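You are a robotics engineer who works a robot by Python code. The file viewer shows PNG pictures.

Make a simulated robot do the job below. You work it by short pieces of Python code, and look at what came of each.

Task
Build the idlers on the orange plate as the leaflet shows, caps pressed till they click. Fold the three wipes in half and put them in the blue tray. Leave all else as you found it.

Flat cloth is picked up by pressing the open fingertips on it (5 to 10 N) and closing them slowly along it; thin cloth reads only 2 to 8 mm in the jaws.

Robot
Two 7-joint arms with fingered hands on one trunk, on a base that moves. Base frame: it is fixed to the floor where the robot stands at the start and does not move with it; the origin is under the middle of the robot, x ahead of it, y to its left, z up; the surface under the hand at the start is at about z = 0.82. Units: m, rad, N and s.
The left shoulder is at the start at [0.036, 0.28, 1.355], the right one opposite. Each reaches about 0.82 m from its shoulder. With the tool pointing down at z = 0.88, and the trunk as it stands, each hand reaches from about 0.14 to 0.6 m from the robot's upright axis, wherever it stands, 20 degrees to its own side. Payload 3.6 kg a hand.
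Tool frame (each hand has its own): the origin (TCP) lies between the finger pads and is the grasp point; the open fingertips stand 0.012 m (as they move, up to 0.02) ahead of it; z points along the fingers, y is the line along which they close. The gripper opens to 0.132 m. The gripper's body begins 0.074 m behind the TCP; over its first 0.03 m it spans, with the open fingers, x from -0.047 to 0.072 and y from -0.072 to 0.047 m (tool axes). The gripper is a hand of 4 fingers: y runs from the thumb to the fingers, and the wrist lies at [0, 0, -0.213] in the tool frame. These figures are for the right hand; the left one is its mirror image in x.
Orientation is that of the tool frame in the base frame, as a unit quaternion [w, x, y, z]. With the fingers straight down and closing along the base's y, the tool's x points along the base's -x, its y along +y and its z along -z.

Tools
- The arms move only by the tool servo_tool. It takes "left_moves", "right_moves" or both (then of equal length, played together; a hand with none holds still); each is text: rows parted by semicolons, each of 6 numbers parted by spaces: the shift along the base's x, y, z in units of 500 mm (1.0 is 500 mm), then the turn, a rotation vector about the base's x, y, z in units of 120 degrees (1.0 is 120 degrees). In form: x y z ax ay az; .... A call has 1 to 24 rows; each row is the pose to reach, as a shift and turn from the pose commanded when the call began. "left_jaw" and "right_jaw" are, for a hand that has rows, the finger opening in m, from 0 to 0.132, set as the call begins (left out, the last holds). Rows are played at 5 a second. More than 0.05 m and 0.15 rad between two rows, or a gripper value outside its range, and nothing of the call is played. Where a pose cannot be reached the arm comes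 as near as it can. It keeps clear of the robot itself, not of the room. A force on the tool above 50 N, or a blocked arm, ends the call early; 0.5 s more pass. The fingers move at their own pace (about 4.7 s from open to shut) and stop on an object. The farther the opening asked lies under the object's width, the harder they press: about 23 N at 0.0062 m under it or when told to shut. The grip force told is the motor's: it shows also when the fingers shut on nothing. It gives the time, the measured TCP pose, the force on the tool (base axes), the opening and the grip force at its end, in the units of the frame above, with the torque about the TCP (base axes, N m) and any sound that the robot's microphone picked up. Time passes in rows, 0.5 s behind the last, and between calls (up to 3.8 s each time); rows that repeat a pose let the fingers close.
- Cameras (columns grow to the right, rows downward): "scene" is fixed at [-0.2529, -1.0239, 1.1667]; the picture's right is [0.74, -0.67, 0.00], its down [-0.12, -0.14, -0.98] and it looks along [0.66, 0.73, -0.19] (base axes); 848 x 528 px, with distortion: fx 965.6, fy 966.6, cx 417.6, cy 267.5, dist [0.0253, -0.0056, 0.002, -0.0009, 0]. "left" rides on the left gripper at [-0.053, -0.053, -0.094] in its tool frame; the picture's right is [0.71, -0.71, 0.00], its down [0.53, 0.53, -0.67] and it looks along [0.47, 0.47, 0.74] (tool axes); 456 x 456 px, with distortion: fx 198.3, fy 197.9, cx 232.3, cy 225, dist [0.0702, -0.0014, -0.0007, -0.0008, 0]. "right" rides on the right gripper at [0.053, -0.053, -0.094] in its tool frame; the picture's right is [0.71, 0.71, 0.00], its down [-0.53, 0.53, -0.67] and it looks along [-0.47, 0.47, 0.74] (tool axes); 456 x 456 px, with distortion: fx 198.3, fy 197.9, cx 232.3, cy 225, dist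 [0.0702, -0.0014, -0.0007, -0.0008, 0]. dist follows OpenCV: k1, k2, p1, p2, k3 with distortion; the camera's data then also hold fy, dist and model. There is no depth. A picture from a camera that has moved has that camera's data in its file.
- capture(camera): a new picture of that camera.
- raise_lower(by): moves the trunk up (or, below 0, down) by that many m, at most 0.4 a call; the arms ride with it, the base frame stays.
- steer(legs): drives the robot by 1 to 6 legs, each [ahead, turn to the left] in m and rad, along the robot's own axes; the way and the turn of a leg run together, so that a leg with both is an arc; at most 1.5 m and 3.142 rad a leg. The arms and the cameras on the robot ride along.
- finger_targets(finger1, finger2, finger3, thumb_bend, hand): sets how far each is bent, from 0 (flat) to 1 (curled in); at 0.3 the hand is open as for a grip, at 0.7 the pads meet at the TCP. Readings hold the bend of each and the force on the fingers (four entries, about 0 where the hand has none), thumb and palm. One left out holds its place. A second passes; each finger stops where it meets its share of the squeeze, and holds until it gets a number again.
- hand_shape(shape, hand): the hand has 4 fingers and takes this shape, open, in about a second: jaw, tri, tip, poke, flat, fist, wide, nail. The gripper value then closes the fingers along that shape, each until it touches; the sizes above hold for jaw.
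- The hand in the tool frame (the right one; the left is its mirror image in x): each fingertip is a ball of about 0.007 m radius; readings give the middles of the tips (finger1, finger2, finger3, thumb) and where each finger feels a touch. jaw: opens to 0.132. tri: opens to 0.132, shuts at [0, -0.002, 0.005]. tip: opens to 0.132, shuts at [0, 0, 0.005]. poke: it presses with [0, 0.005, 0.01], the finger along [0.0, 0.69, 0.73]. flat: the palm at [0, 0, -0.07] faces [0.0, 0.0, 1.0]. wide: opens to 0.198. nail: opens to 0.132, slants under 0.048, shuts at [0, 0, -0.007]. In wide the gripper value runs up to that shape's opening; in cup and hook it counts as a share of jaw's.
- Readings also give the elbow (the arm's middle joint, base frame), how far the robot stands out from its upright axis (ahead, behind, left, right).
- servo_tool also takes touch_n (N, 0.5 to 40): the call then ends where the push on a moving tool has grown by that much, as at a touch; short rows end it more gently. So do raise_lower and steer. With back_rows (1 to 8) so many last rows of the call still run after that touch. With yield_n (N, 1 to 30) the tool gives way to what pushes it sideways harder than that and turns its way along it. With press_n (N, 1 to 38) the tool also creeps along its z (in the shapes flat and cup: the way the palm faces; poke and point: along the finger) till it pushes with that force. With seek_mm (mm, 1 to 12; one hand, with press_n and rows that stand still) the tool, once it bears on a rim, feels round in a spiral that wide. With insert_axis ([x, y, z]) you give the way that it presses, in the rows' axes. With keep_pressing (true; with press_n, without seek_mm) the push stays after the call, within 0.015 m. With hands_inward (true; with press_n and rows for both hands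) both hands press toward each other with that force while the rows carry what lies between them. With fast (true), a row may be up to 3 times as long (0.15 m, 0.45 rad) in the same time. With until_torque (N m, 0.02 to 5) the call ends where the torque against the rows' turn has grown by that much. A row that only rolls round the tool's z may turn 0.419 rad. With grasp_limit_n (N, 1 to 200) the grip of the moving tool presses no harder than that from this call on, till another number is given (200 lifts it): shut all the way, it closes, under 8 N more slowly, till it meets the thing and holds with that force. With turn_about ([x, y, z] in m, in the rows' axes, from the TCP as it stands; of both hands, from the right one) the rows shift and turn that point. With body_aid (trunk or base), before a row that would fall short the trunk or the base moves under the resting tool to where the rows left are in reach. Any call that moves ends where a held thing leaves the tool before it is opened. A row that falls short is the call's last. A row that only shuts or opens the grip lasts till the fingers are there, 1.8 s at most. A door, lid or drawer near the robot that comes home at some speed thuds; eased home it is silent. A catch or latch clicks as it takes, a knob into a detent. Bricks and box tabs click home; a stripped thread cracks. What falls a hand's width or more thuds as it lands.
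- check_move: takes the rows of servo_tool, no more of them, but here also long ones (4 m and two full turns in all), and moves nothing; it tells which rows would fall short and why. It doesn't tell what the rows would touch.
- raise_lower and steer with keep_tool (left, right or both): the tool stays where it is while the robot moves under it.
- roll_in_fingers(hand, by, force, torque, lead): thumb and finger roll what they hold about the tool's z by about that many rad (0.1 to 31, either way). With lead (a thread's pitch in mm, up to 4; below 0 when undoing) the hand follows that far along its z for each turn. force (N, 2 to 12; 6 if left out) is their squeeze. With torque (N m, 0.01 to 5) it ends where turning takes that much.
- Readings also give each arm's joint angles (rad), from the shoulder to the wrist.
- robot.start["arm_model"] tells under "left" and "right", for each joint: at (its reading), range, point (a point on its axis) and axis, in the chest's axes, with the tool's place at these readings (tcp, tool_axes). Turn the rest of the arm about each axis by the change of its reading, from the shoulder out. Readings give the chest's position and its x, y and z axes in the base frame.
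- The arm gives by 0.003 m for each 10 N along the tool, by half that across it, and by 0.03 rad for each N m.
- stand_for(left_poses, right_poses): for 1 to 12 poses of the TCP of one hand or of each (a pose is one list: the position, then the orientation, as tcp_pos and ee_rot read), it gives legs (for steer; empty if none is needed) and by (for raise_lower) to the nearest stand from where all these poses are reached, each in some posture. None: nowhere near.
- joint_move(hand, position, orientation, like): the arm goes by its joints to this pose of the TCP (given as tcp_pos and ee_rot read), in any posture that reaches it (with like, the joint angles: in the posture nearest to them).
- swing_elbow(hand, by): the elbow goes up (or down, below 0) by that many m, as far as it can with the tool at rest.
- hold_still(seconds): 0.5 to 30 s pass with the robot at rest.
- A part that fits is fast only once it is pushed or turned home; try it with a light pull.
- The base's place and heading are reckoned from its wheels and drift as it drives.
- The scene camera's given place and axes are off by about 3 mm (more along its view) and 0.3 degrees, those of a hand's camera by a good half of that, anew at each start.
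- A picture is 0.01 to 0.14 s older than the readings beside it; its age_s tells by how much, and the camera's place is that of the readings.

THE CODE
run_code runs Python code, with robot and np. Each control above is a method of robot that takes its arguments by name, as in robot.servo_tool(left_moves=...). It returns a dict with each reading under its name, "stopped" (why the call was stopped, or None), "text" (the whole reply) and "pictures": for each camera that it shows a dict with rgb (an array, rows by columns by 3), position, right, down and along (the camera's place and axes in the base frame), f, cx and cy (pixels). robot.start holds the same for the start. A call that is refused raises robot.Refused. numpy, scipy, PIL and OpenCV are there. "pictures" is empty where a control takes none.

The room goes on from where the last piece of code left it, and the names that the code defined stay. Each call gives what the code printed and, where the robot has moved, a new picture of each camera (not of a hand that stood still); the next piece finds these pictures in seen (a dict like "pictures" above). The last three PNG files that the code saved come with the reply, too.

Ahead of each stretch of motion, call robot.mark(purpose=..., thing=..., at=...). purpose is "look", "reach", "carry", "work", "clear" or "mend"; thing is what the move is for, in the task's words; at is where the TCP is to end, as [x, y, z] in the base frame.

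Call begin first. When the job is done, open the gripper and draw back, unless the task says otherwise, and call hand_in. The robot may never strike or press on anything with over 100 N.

Request:
begin()

```text
The code runs in /workdir/runs/start0.
t: 0.0
left_tcp_pos: [0.4767, 0.0748, 1.0534]
left_ee_rot: [-0.004, 0.0, 1.0, 0.002]
left_contact_force: [0.0, 0.0, 0.0]
left_wrist_torque: [0.0, 0.0, 0.0]
left_width: 0.1318
left_grip_force: 0.0
left_shape: jaw
left_bend: [0.3, 0.3, 0.3, 0.3]
left_finger forces: [0.0, 0.0, 0.0, 0.1, 0.1, 0.1]
left_fingertips: [[-0.0725, -0.0002, 0.0054], [0.0004, 0.0725, 0.0048], [0.0731, 0.0, 0.005], [0.0, -0.0735, 0.0051]]
left_joint angles: [0.887, 0.138, -0.553, 1.41, 0.66, -2.011, 2.44]
left_elbow: [0.2881, 0.2691, 1.169]
right_tcp_pos: [0.4856, -0.3139, 0.9967]
right_ee_rot: [-0.002, 0.001, 1.0, -0.001]
right_contact_force: [0.0, 0.0, 0.0]
right_wrist_torque: [0.0, 0.0, 0.0]
right_width: 0.1318
right_grip_force: 0.1
right_shape: jaw
right_bend: [0.3, 0.3, 0.3, 0.3]
right_finger forces: [0.0, 0.0, 0.0, 0.0, 0.0, 0.1]
right_fingertips: [[0.0721, 0.0, 0.005], [-0.0001, 0.0722, 0.0058], [-0.0723, 0.0004, 0.0051], [-0.0002, -0.0726, 0.0053]]
right_joint angles: [0.867, 0.911, -0.967, 1.532, -1.911, 1.484, 2.288]
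right_elbow: [0.252, -0.4807, 1.2471]
trunk travel left (down, up): [-0.623, 0.052]
robot x, y, heading: [0.002, -0.0006, -0.004]
stands out: [0.57, 0.25, 0.35, 0.55]
chest position: [0.0013, -0.0001, 1.3462]
chest axes: [[1.0, 0.0, -0.0017], [0.0, 1.0, 0.0], [0.0017, 0.0, 1.0]]
at 0 s; pictures: scene, right, left
```

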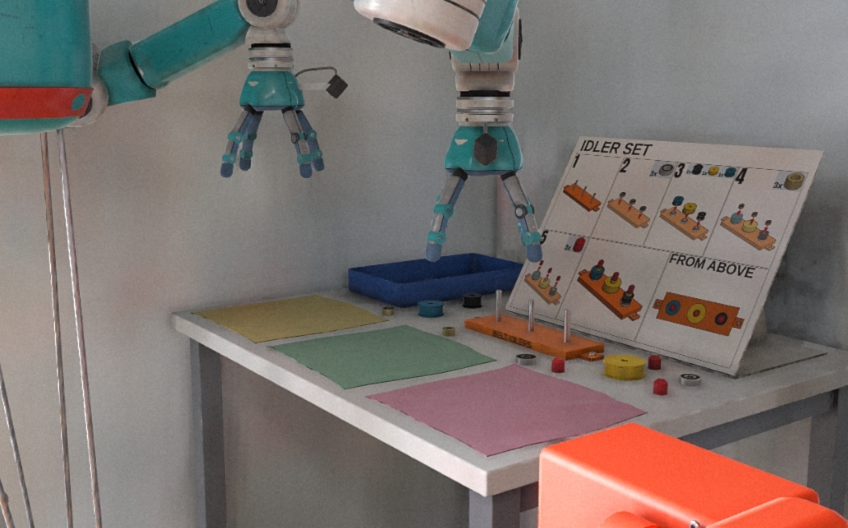

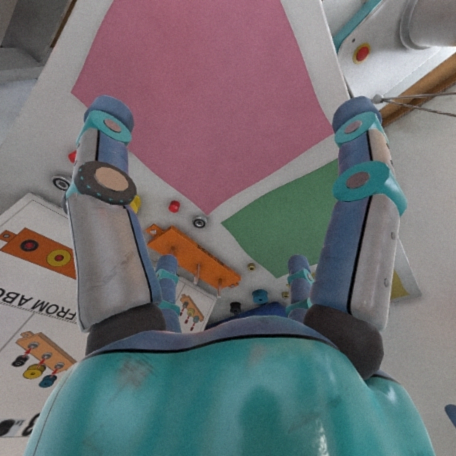

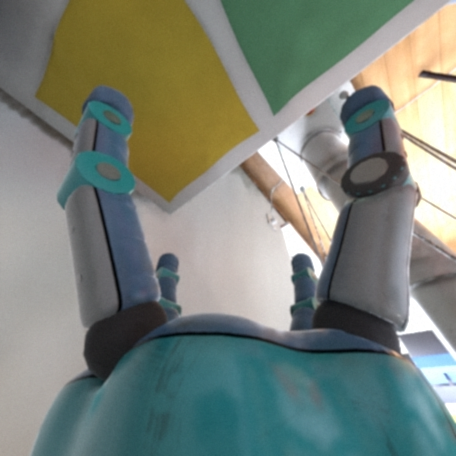

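```python
import cv2, os, json
from PIL import Image
print(os.getcwd())
S=robot.start
print([k for k in S.keys()])
for c,p in S['pictures'].items():
    print(c,{k:(v if k!='rgb' else v.shape) for k,v in p.items()})
def crop(im,box,s,name):
    x0,y0,x1,y1=box
    o=cv2.resize(im[y0:y1,x0:x1],None,fx=s,fy=s,interpolation=cv2.INTER_CUBIC)
    Image.fromarray(o).save(name)
    return o
ims=[robot.capture(camera='scene')['pictures']['scene']['rgb'].astype(float) for i in range(12)]
sc0=np.mean(ims,0).clip(0,255).astype(np.uint8)
crop(sc0,(500,125,830,385),4,'a.png')
crop(sc0,(340,240,720,420),4,'b.png')
print(S['arm_model'])
```

```text
/workdir/runs/start0
['stopped', 'text', 't', 'left_tcp_pos', 'left_ee_rot', 'left_contact_force', 'left_wrist_torque', 'left_width', 'left_grip_force', 'left_shape', 'left_bend', 'left_finger forces', 'left_fingertips', 'left_joint angles', 'left_elbow', 'right_tcp_pos', 'right_ee_rot', 'right_contact_force', 'right_wrist_torque', 'right_width', 'right_grip_force', 'right_shape', 'right_bend', 'right_finger forces', 'right_fingertips', 'right_joint angles', 'right_elbow', 'trunk travel left (down, up)', 'robot x, y, heading', 'stands out', 'chest position', 'chest axes', 'pictures', 'arm_model']
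scene {'position': array([-0.2529, -1.0239,  1.1667]), 'right': array([ 0.7428, -0.6695,  0.    ]), 'down': array([-0.1248, -0.1385, -0.9825]), 'along': array([ 0.6578,  0.7298, -0.1864]), 'f': 965.6, 'cx': 417.6, 'cy': 267.5, 'fy': 966.6, 'dist': array([ 0.0253, -0.0056,  0.002 , -0.0009,  0.    ]), 'model': 'radial', 'age_s': 0.113, 'rgb': (528, 848, 3)}
right {'position': array([ 0.4342, -0.3675,  1.091 ]), 'right': array([-0.7069,  0.7074,  0.0021]), 'down': array([0.5296, 0.5273, 0.6645]), 'along': array([ 0.4689,  0.4707, -0.7473]), 'f': 198.3, 'cx': 232.3, 'cy': 225.0, 'fy': 197.9, 'dist': array([ 0.0702, -0.0014, -0.0007, -0.0008,  0.    ]), 'model': 'radial', 'age_s': 0.122, 'rgb': (456, 456, 3)}
left {'position': array([0.5303, 0.0214, 1.1468]), 'right': array([-0.7063, -0.7079,  0.0049]), 'down': array([-0.5198,  0.5233,  0.6753]), 'along': array([-0.4806,  0.4744, -0.7376]), 'f': 198.3, 'cx': 232.3, 'cy': 225.0, 'fy': 197.9, 'dist': array([ 0.0702, -0.0014, -0.0007, -0.0008,  0.    ]), 'model': 'radial', 'age_s': 0.113, 'rgb': (456, 456, 3)}
{'left': {'at': [0.8868, 0.13823, -0.55309, 1.41075, 0.65991, -2.0101, 2.43927], 'range': [[-1.15192, 2.96706], [-0.40143, 2.56563], [-2.56563, 2.56563], [0.03491, 2.51327], [-2.86234, 2.86234], [-2.00713, 2.00713], [-3.00197, 3.00197]], 'point': [[0.0187, 0.2146, 0.0015], [0.0343, 0.2805, 0.0086], [0.106, 0.2833, -0.0516], [0.2869, 0.2694, -0.1765], [0.3609, 0.2097, -0.1589], [0.476, 0.0742, -0.0768], [0.4756, 0.0744, -0.1318]], 'axis': [[0.0003, -0.9554, -0.2955], [0.6312, -0.229, 0.741], [-0.7655, -0.0304, 0.6427], [-0.4377, -0.7075, -0.5548], [-0.5876, 0.6922, -0.4191], [-0.763, -0.6464, 0.0022], [0.0061, -0.0038, 1.0]], 'slides': [False, False, False, False, False, False, False], 'tcp': [0.4747, 0.075, -0.2897], 'tool_axes':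 [[-1.0, -0.0005, 0.0061], [-0.0005, 1.0, 0.0038], [-0.0061, 0.0038, -1.0]]}, 'right': {'at': [0.86795, 0.91159, -0.96621, 1.53257, -1.91114, 1.48405, 2.28795], 'range': [[-1.15192, 2.96706], [-0.40143, 2.56563], [-2.56563, 2.56563], [0.03491, 2.51327], [-2.86234, 2.86234], [-2.00713, 2.00713], [-3.00197, 3.00197]], 'point': [[0.0187, -0.2145, 0.0015], [0.0341, -0.2805, 0.0083], [0.0926, -0.3464, -0.0231], [0.2503, -0.4805, -0.0985], [0.3369, -0.4416, -0.1163], [0.4841, -0.3135, -0.1337], [0.484, -0.3136, -0.1887]], 'axis': [[-0.0003, -0.9553, 0.2956], [-0.6457, -0.2255, -0.7295], [0.625, -0.705, -0.3352], [0.2818, -0.1967, 0.9391], [0.7513, 0.654, -0.0885], [-0.6566, 0.7543, -0.0004], [-0.0012, -0.0015, -1.0]], 'slides': [False, False, False, False, False, False, False], 'tcp': [0.4838, -0.3138, -0.3465], 'tool_axes': [[-1.0, 0.0009, 0.0012], [0.0009, 1.0, -0.0015], [-0.0012, -0.0015, -1.0]]}}
at 0 s; pictures: a.png, b.png
```

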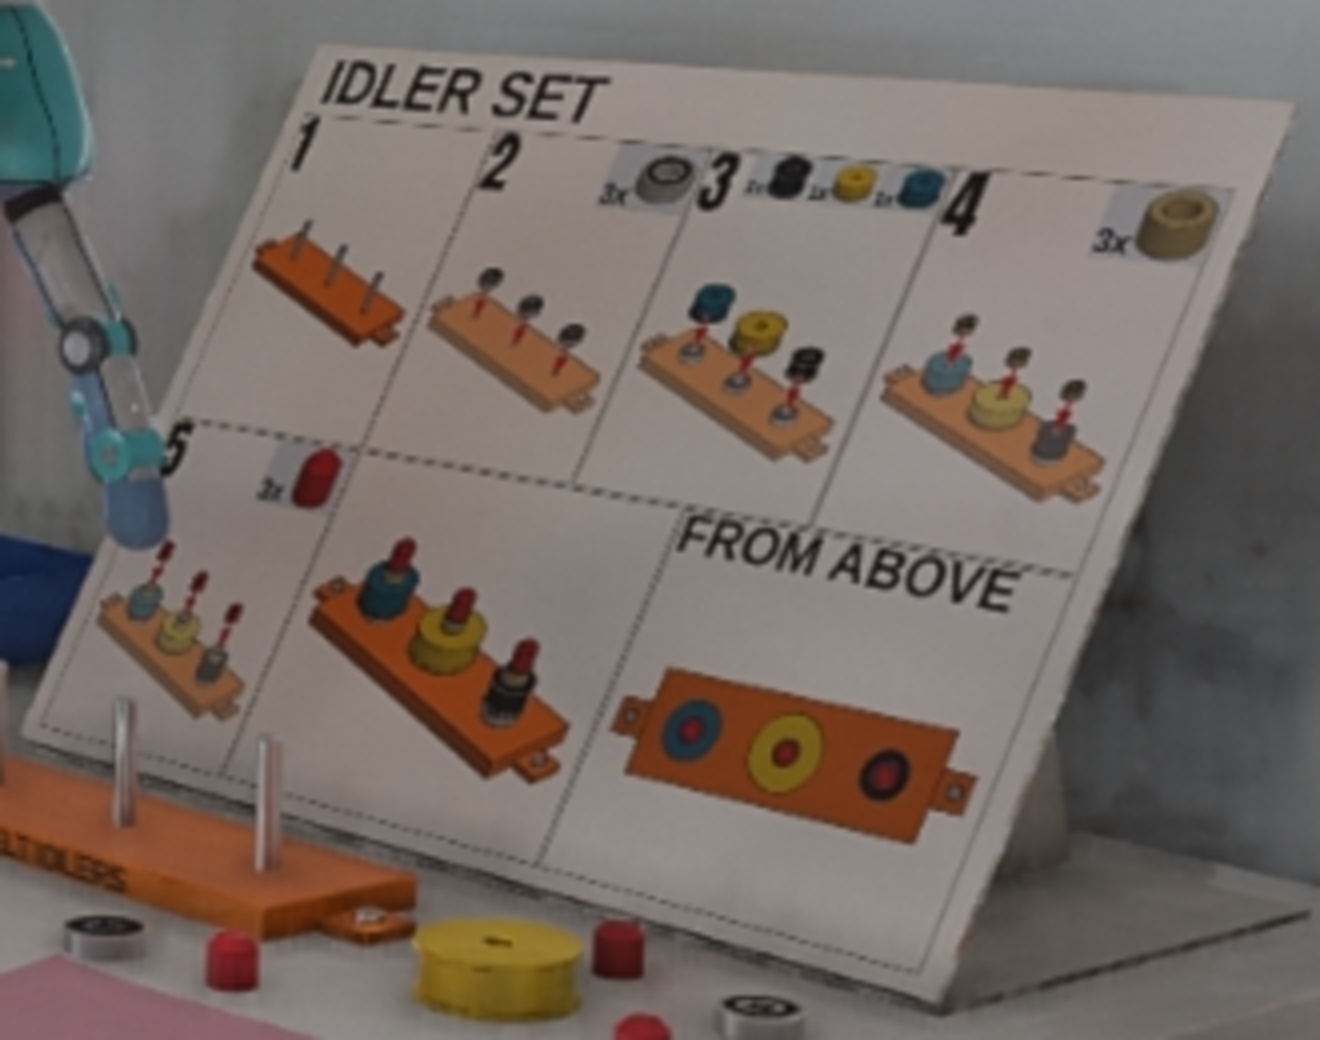

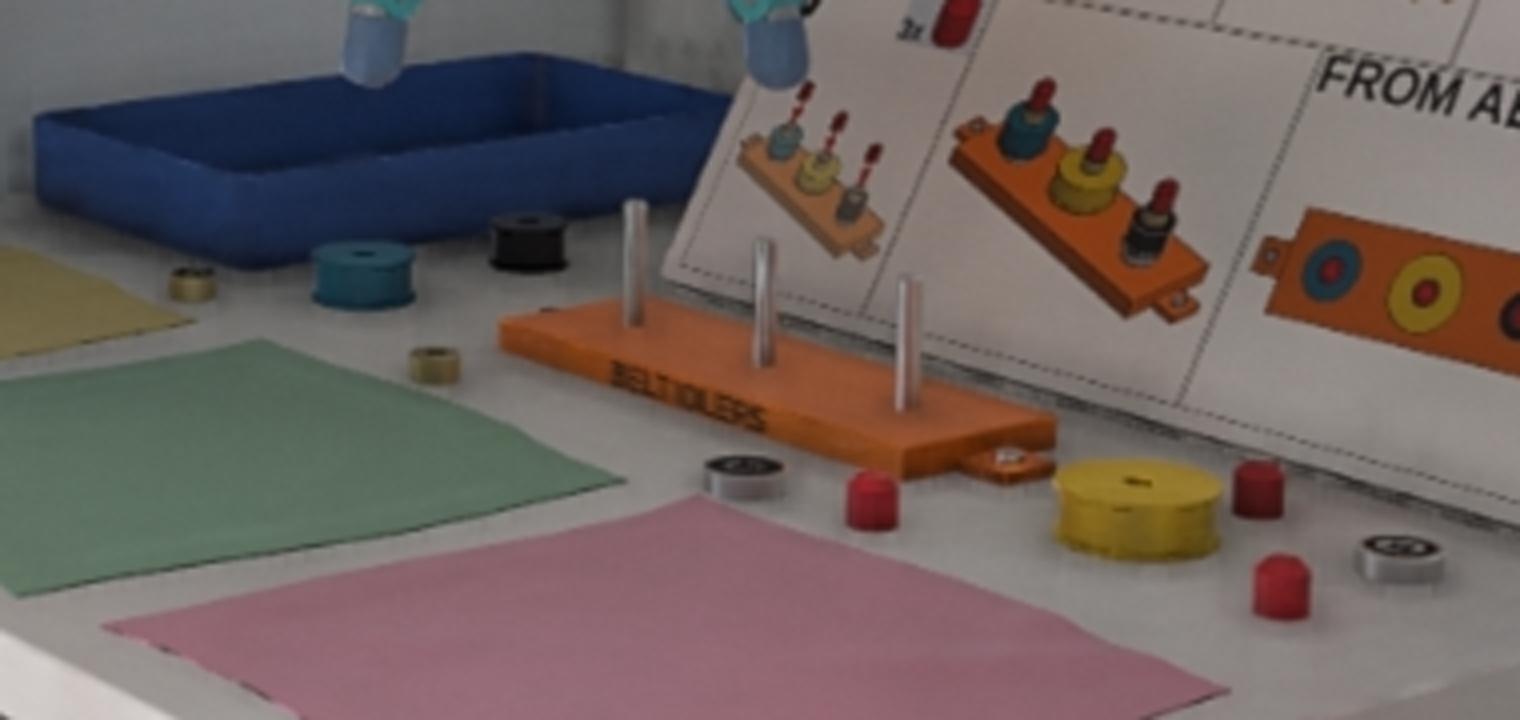

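```python
def avg(cam,n=8):
    ps=[robot.capture(camera=cam)['pictures'][cam] for i in range(n)]
    p=dict(ps[-1]); p['rgb']=np.mean([q['rgb'].astype(float) for q in ps],0).clip(0,255).astype(np.uint8)
    return p
R0=avg('right',10); L0=avg('left',10); SC0=avg('scene',12)
crop(R0['rgb'],(30,130,330,340),5,'a.png')
crop(SC0['rgb'],(160,240,560,420),4,'b.png')
crop(SC0['rgb'],(440,270,848,470),4,'c.png')
print(robot.capture(camera='scene')['text'])
```

```text
taken
at 0 s; pictures: a.png, b.png, c.png
```

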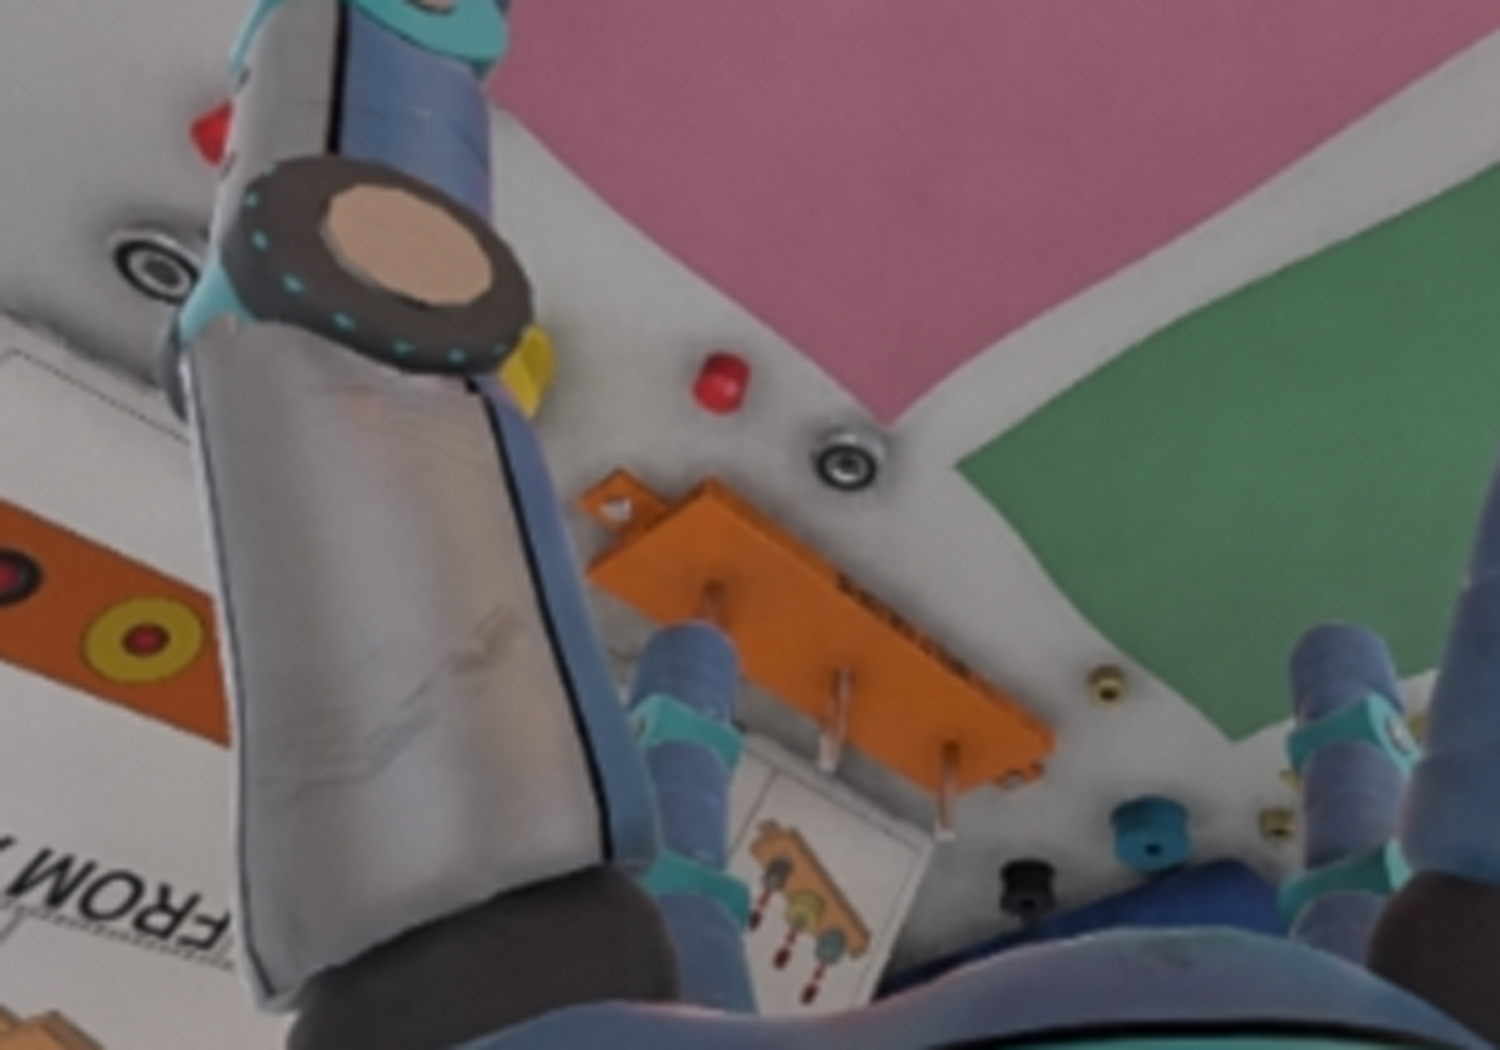

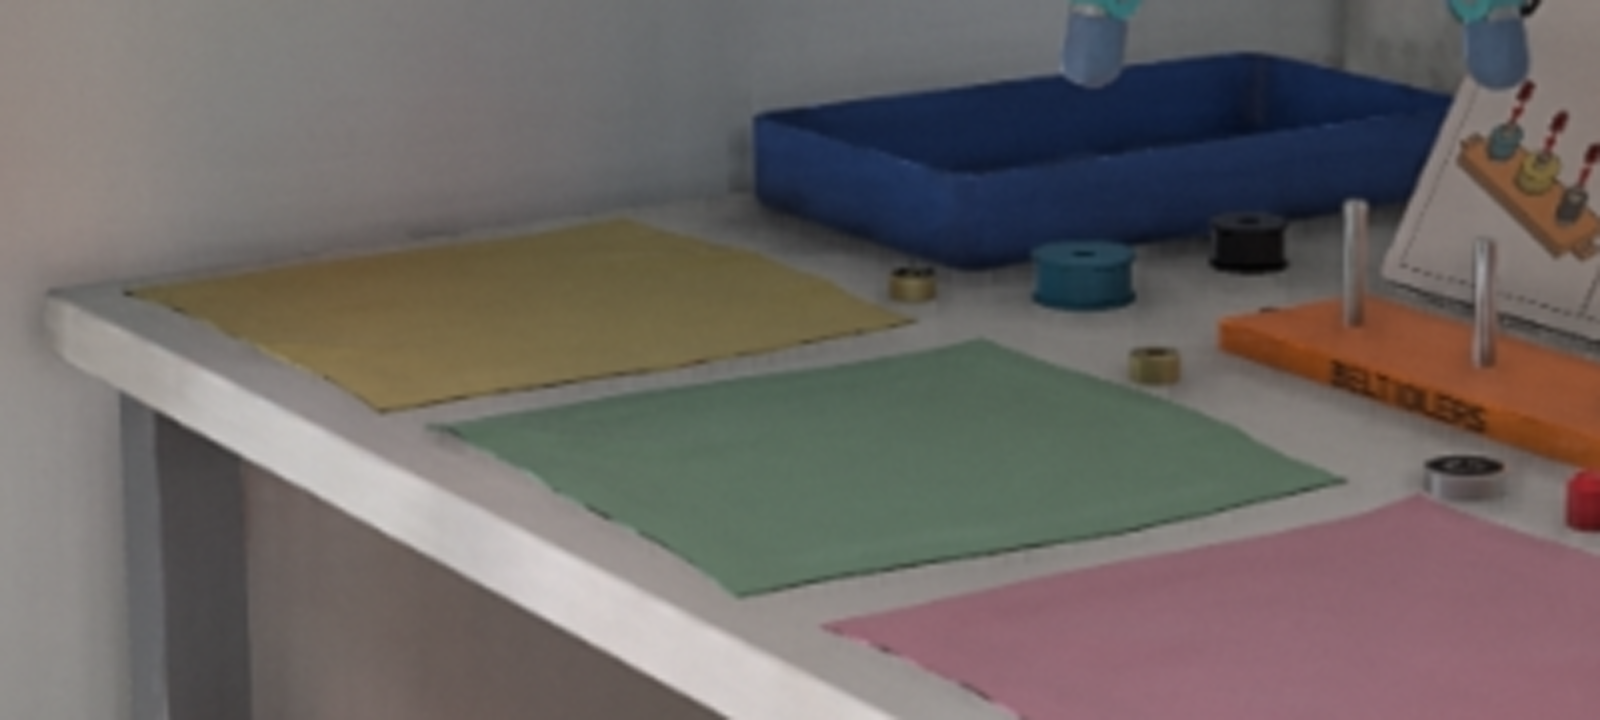

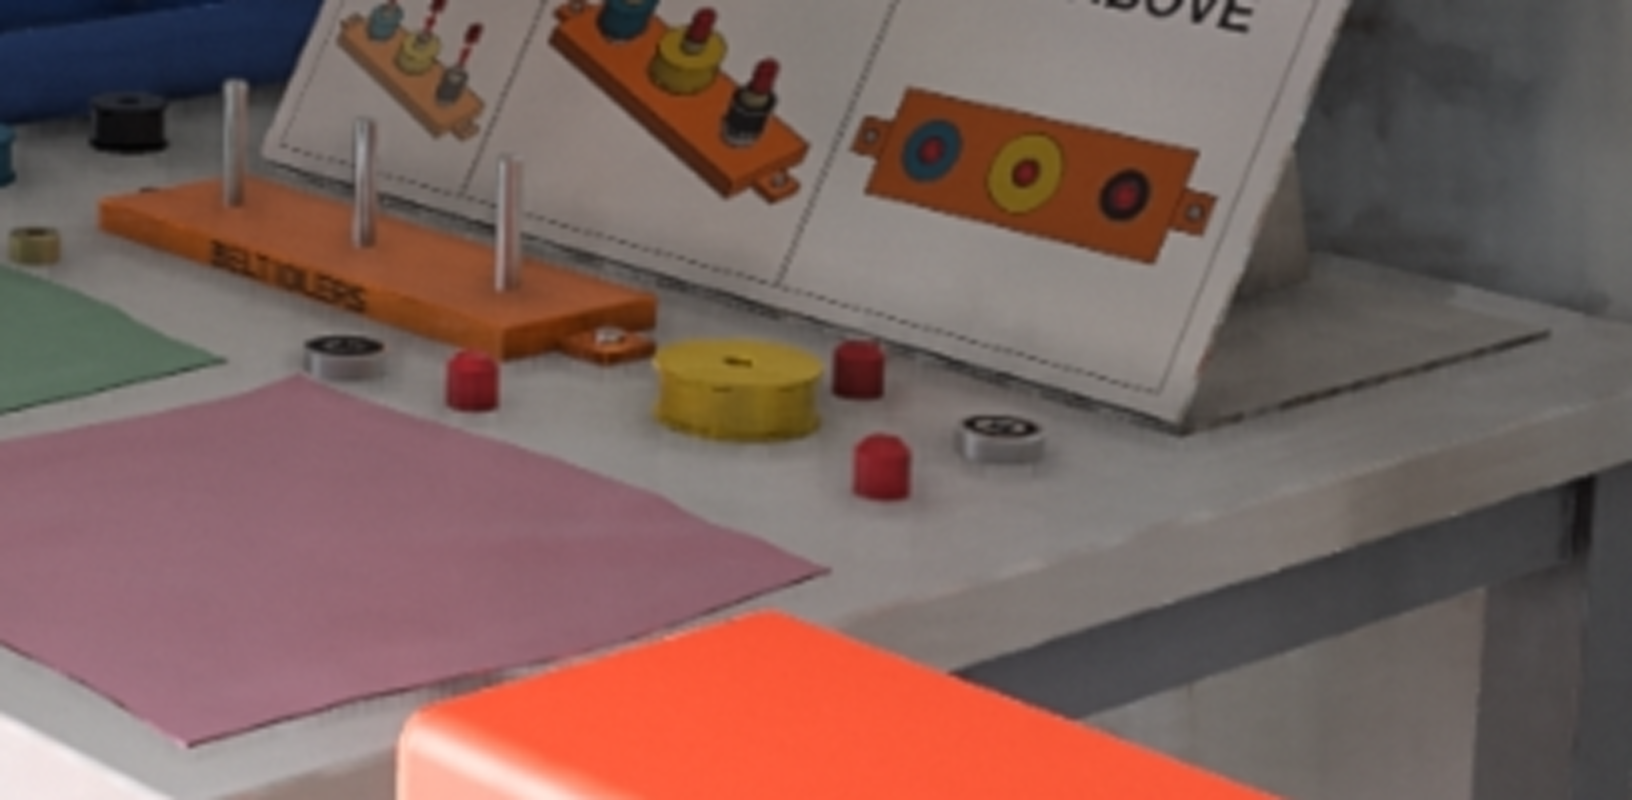

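```python
from scipy.spatial.transform import Rotation as Rot
from scipy.optimize import least_squares
np.set_printoptions(precision=4,suppress=True,linewidth=150)
def KD(p): return np.array([[p['f'],0,p['cx']],[0,p['fy'],p['cy']],[0,0,1.]]),np.array(p['dist'],float)
def RM(p):
    M=np.array([p['right'],p['down'],p['along']],float); u,s,vt=np.linalg.svd(M); return u@vt
def ray(p,uv):
    K,D=KD(p); q=cv2.undistortPointsIter(np.array([[uv]],float),K,D,None,None,(3,100,1e-9))[0,0]
    d=RM(p).T@np.array([q[0],q[1],1]); return np.array(p['position'],float),d/np.linalg.norm(d)
def onz(p,uv,z):
    o,d=ray(p,uv); return o+d*(z-o[2])/d[2]
def proj(p,X):
    X=np.atleast_2d(np.array(X,float)); K,D=KD(p)
    Xc=(X-p['position'])@RM(p).T
    return cv2.projectPoints(Xc,np.zeros(3),np.zeros(3),K,D)[0][:,0]
def tri(obs):
    A=np.zeros((3,3));b=np.zeros(3)
    rs=[ray(p,uv) for p,uv in obs]
    for o,d in rs:
        M=np.eye(3)-np.outer(d,d);A+=M;b+=M@o
    X=np.linalg.solve(A,b)
    return X,[round(float(np.linalg.norm(np.cross(X-o,d))),4) for o,d in rs]
def uc(pt,box,s): return ((pt[0]+.5)/s-.5+box[0],(pt[1]+.5)/s-.5+box[1])
a=lambda *p:uc(p,(30,130),5); b=lambda *p:uc(p,(160,240),4); c=lambda *p:uc(p,(440,270),4)
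pairs={'pink far-left':(a(890,428),b(1422,495)),'green far-right':(a(953,465),b(1348,481)),'green far-left':(a(1235,743),b(985,339)),
'bear1 top':(a(847,466),c(344,345)),'bear2 top':(a(158,272),c(1001,426)),'teal top':(a(1153,848),b(1084,253)),'black top':(a(1027,901),b(1249,221)),
'sp1 top':(a(1108,689),b(1155,353)),'sp2 top':(a(1277,827),b(912,273)),'pinL top':(a(945,833),c(236,84)),'pinM top':(a(829,765),c(364,122)),
'pinL base':(a(951,750),c(234,203)),'pinM base':(a(844,674),c(364,243)),'pinR base':(a(714,592),c(507,288)),'plate corner':(a(714,491),c(503,330)),'plate c2':(a(588,574),c(656,297)),'plate c3':(a(1056,745),c(101,203)),'cap1':(a(720,392),c(473,355))}
for k,(u,v) in pairs.items(): print(k,*tri([(R0,u),(SC0,v)]))
```

```text
pink far-left [ 0.6135 -0.2456  0.826 ] [0.0012, 0.0012]
green far-right [ 0.6108 -0.2178  0.8249] [0.002, 0.002]
green far-left [ 0.6462 -0.0042  0.8239] [0.0024, 0.0024]
bear1 top [ 0.6313 -0.2479  0.8329] [0.002, 0.002]
bear2 top [ 0.7114 -0.4299  0.8322] [0.0006, 0.0006]
teal top [0.7164 0.0179 0.8414] [0.003, 0.003]
black top [0.7934 0.0065 0.8451] [0.003, 0.003]
sp1 top [ 0.651  -0.089   0.8344] [0.0029, 0.0029]
sp2 top [0.6695 0.0619 0.8321] [0.0042, 0.0042]
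pinL top [ 0.7209 -0.1167  0.8824] [0.0022, 0.0022]
pinM top [ 0.7165 -0.1801  0.8805] [0.0023, 0.0023]
pinL base [ 0.7288 -0.1091  0.8367] [0.0022, 0.0022]
pinM base [ 0.7177 -0.1797  0.8379] [0.0018, 0.0018]
pinR base [ 0.7134 -0.2455  0.8364] [0.0019, 0.0019]
plate corner [ 0.6723 -0.2754  0.8355] [0.0001, 0.0001]
plate c2 [ 0.7391 -0.2844  0.8361] [0.0004, 0.0004]
plate c3 [ 0.6938 -0.0772  0.8362] [0.0021, 0.0021]
cap1 [ 0.6298 -0.2993  0.8409] [0.0007, 0.0007]
at 0 s; pictures: none, as the robot has not moved
```

```python
ZT=0.822
def topview(p,z,xr,yr,res,name=None,grid=0.05):
    xs=np.arange(xr[1],xr[0],-res); ys=np.arange(yr[1],yr[0],-res)
    Y,X=np.meshgrid(ys,xs); P=np.stack([X.ravel(),Y.ravel(),np.full(X.size,z)],1)
    K,D=KD(p); Xc=(P-p['position'])@RM(p).T
    x=Xc[:,0]/Xc[:,2];y=Xc[:,1]/Xc[:,2];r2=x*x+y*y
    f=1+D[0]*r2+D[1]*r2*r2
    xd=x*f+2*D[2]*x*y+D[3]*(r2+2*x*x); yd=y*f+D[2]*(r2+2*y*y)+2*D[3]*x*y
    u=K[0,0]*xd+K[0,2];v=K[1,1]*yd+K[1,2]
    bad=(Xc[:,2]<0.01)|(r2>4);u[bad]=-10;v[bad]=-10
    o=cv2.remap(p['rgb'],u.reshape(X.shape).astype(np.float32),v.reshape(X.shape).astype(np.float32),cv2.INTER_CUBIC)
    if grid:
        ov=o.copy()
        for gx in np.arange(np.ceil(xr[0]/grid),xr[1]/grid)*grid:
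            r=int(round((xr[1]-gx)/res)); cv2.line(ov,(0,r),(o.shape[1],r),(255,255,255),1); cv2.putText(o,'%.3f'%gx,(2,r-2),0,0.45,(255,255,0),1); cv2.putText(ov,'%.3f'%gx,(2,r-2),0,0.45,(255,255,0),1)
        for gy in np.arange(np.ceil(yr[0]/grid),yr[1]/grid)*grid:
            q=int(round((yr[1]-gy)/res)); cv2.line(ov,(q,0),(q,o.shape[0]),(255,255,255),1); cv2.putText(o,'%.3f'%gy,(q+2,12),0,0.45,(255,255,0),1); cv2.putText(ov,'%.3f'%gy,(q+2,12),0,0.45,(255,255,0),1)
        o=cv2.addWeighted(o,0.7,ov,0.3,0)
    if name: Image.fromarray(o).save(name)
    return o
topview(SC0,ZT,(0.3,1.05),(-0.6,0.4),0.0008,'a.png')
topview(R0,ZT,(0.3,1.05),(-0.6,0.4),0.0008,'b.png')
topview(L0,ZT,(0.3,1.05),(-0.6,0.4),0.0008,'c.png');
```

```text
at 0 s; pictures: a.png, b.png, c.png
```

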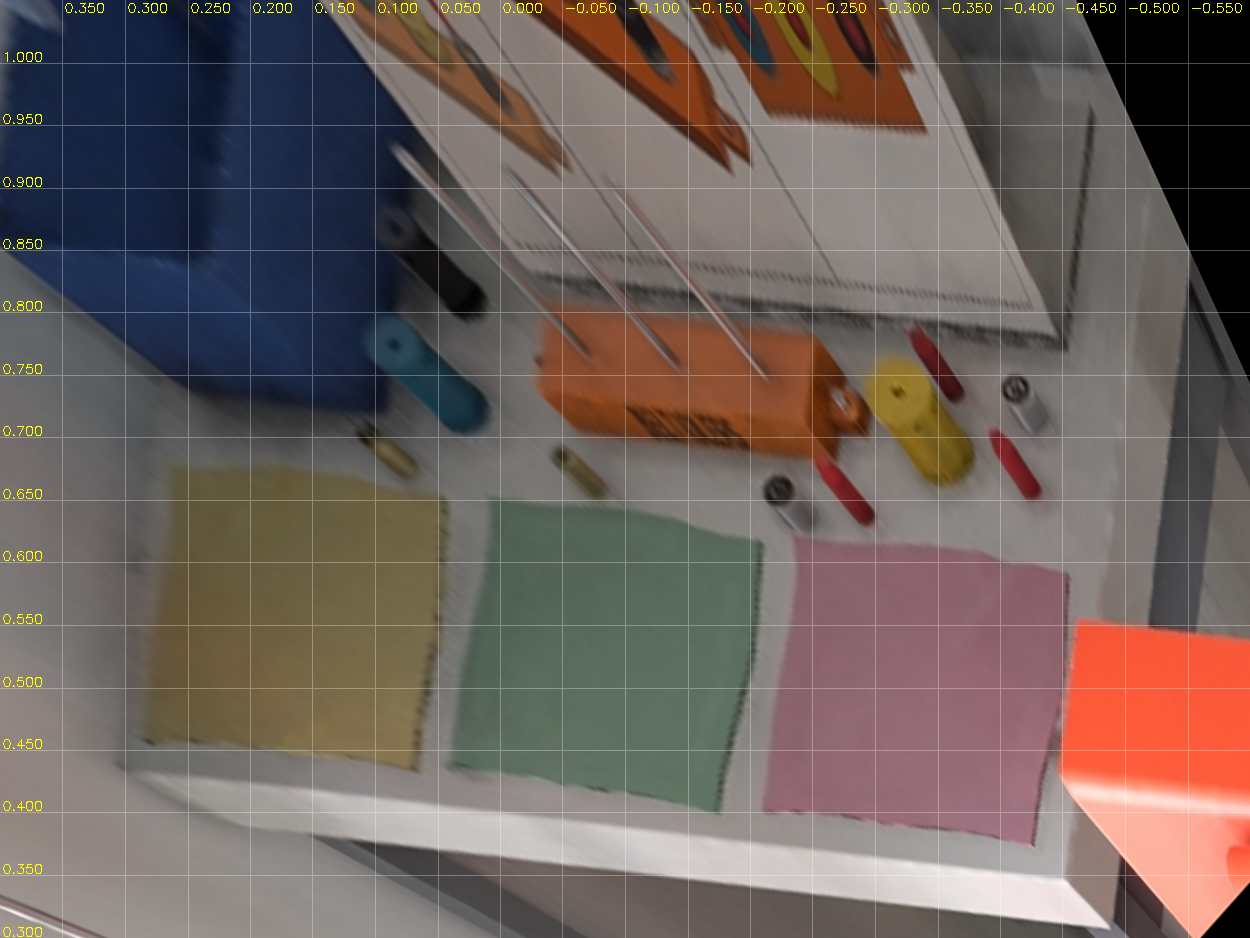

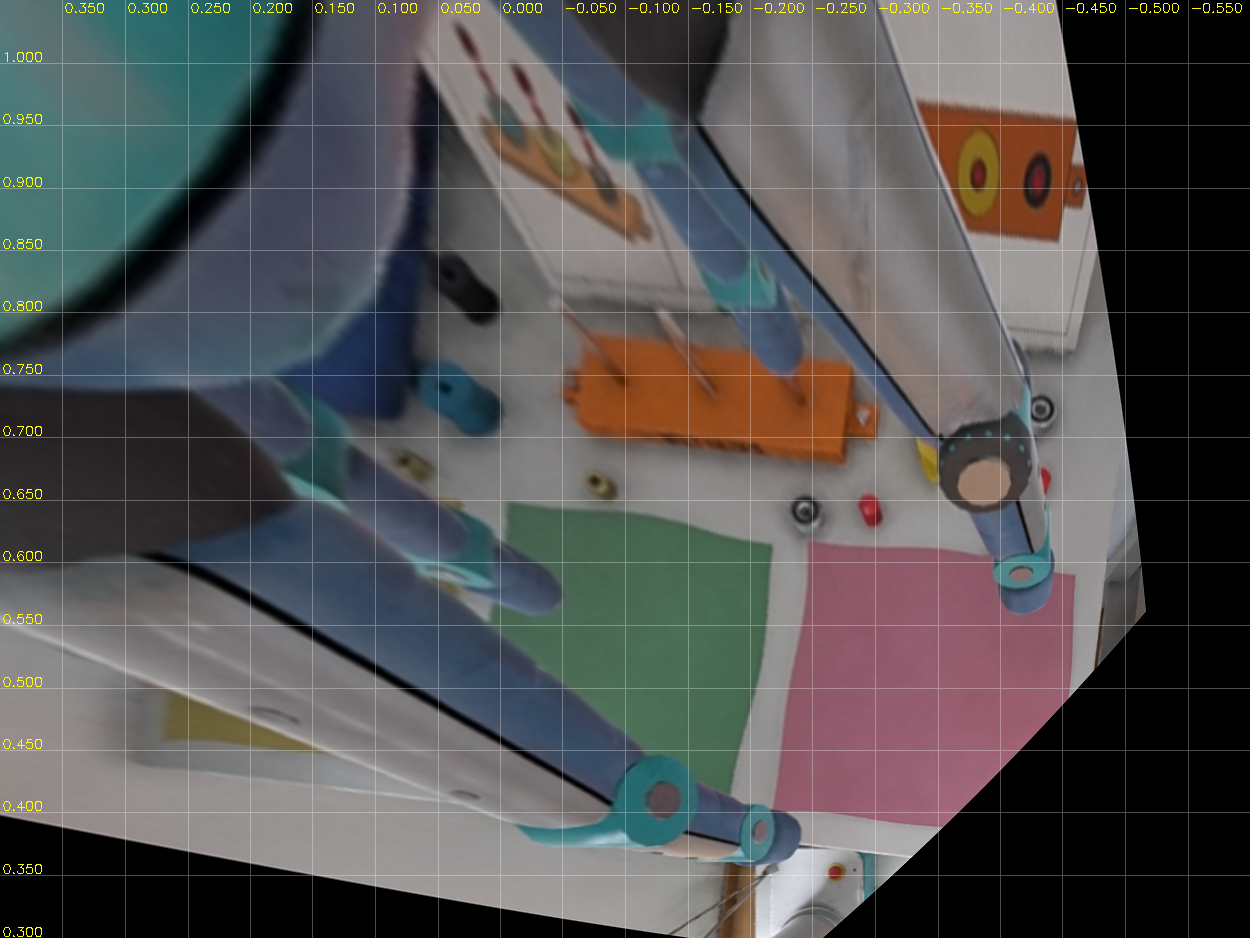

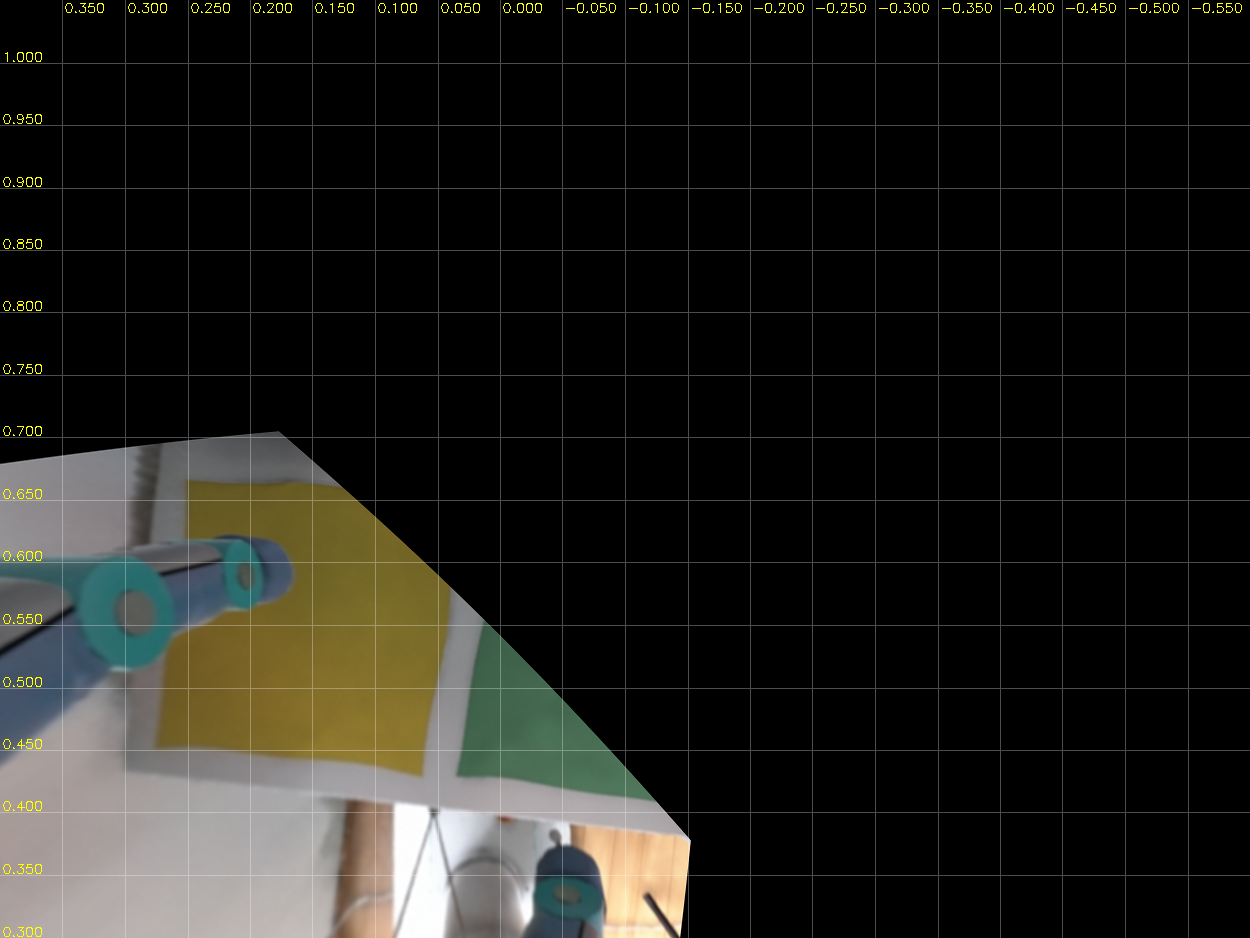

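```python
# leaflet plane
bl=onz(SC0,(505.5,310),0.824); br=onz(SC0,(736,376),0.824); print('leaflet bottom',bl,br,np.linalg.norm(bl-br), np.degrees(np.arctan2(*(bl-br)[[1,0]]))-90)
ex=(bl-br)/np.linalg.norm(bl-br)
for uv,p0 in (((580,136),bl),((823.5,151),br)):
    o,d=ray(SC0,uv); t=((p0-o)@ex)/(d@ex); X=o+t*d; print('top',X,X-p0)
# tray
print('tray base near',onz(SC0,b(965,268),ZT),onz(SC0,b(757,203),ZT),onz(SC0,b(1420,212),ZT))
for z in (0.85,0.855,0.86,0.865): print(z,onz(SC0,b(962,175),z),onz(SC0,b(755,117),z),onz(SC0,b(1258,53),z))
def Q(yaw): # tool down, turned by yaw (deg) about base z from default
    r=Rot.from_euler('z',yaw,degrees=True)*Rot.from_quat([0,1,0,0]); q=r.as_quat(); return [q[3],q[0],q[1],q[2]]
ps=[[0.631,-0.248,0.83],[0.711,-0.43,0.83],[0.725,-0.113,0.90],[0.713,-0.246,0.90],[0.74,-0.36,0.83]]
for extra in ([],[[0.793,0.0065,0.83],[0.716,0.018,0.83],[0.67,0.062,0.83]]):
  for yaw in (0,40):
    r=robot.stand_for(right_poses=[p+Q(yaw) for p in ps+extra]); print(r['text'])
r=robot.stand_for(right_poses=[p+Q(0) for p in ps],left_poses=[p+Q(-90) for p in [[0.793,0.0065,0.83],[0.716,0.018,0.83],[0.67,0.062,0.83],[0.713,-0.246,0.90]]]); print(r['text'])
crop(R0['rgb'],(0,0,456,456),3,'a.png');crop(L0['rgb'],(0,0,456,456),3,'b.png');
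```

```text
leaflet bottom [ 0.8217 -0.0346  0.824 ] [ 0.7749 -0.4521  0.824 ] 0.4201767658694936 -6.399679077552918
top [ 0.9701 -0.0512  1.0861] [ 0.1483 -0.0166  0.2621]
top [ 0.9205 -0.4684  1.0856] [ 0.1456 -0.0163  0.2616]
tray base near [0.7223 0.0975 0.822 ] [0.7369 0.249  0.822 ] [0.9331 0.0479 0.822 ]
0.85 [0.7514 0.1326 0.85  ] [0.7663 0.2874 0.85  ] [1.0453 0.255  0.85  ]
0.855 [0.7355 0.1143 0.855 ] [0.7502 0.2667 0.855 ] [1.0248 0.2348 0.855 ]
0.86 [0.7197 0.0961 0.86  ] [0.7341 0.246  0.86  ] [1.0043 0.2146 0.86  ]
0.865 [0.7038 0.0778 0.865 ] [0.718  0.2253 0.865 ] [0.9838 0.1944 0.865 ]
legs: [[0.3, 0.0]]
by: -0.1
legs: [[0.3, 0.0]]
by: -0.1
legs: [[0.0, -0.244], [0.3092, 0.0], [0.0, 0.768]]
by: -0.1
legs: [[0.0, -0.244], [0.3092, 0.0], [0.0, 0.768]]
by: -0.1
legs: None
by: None
at 0 s; pictures: scene, a.png, b.png
```

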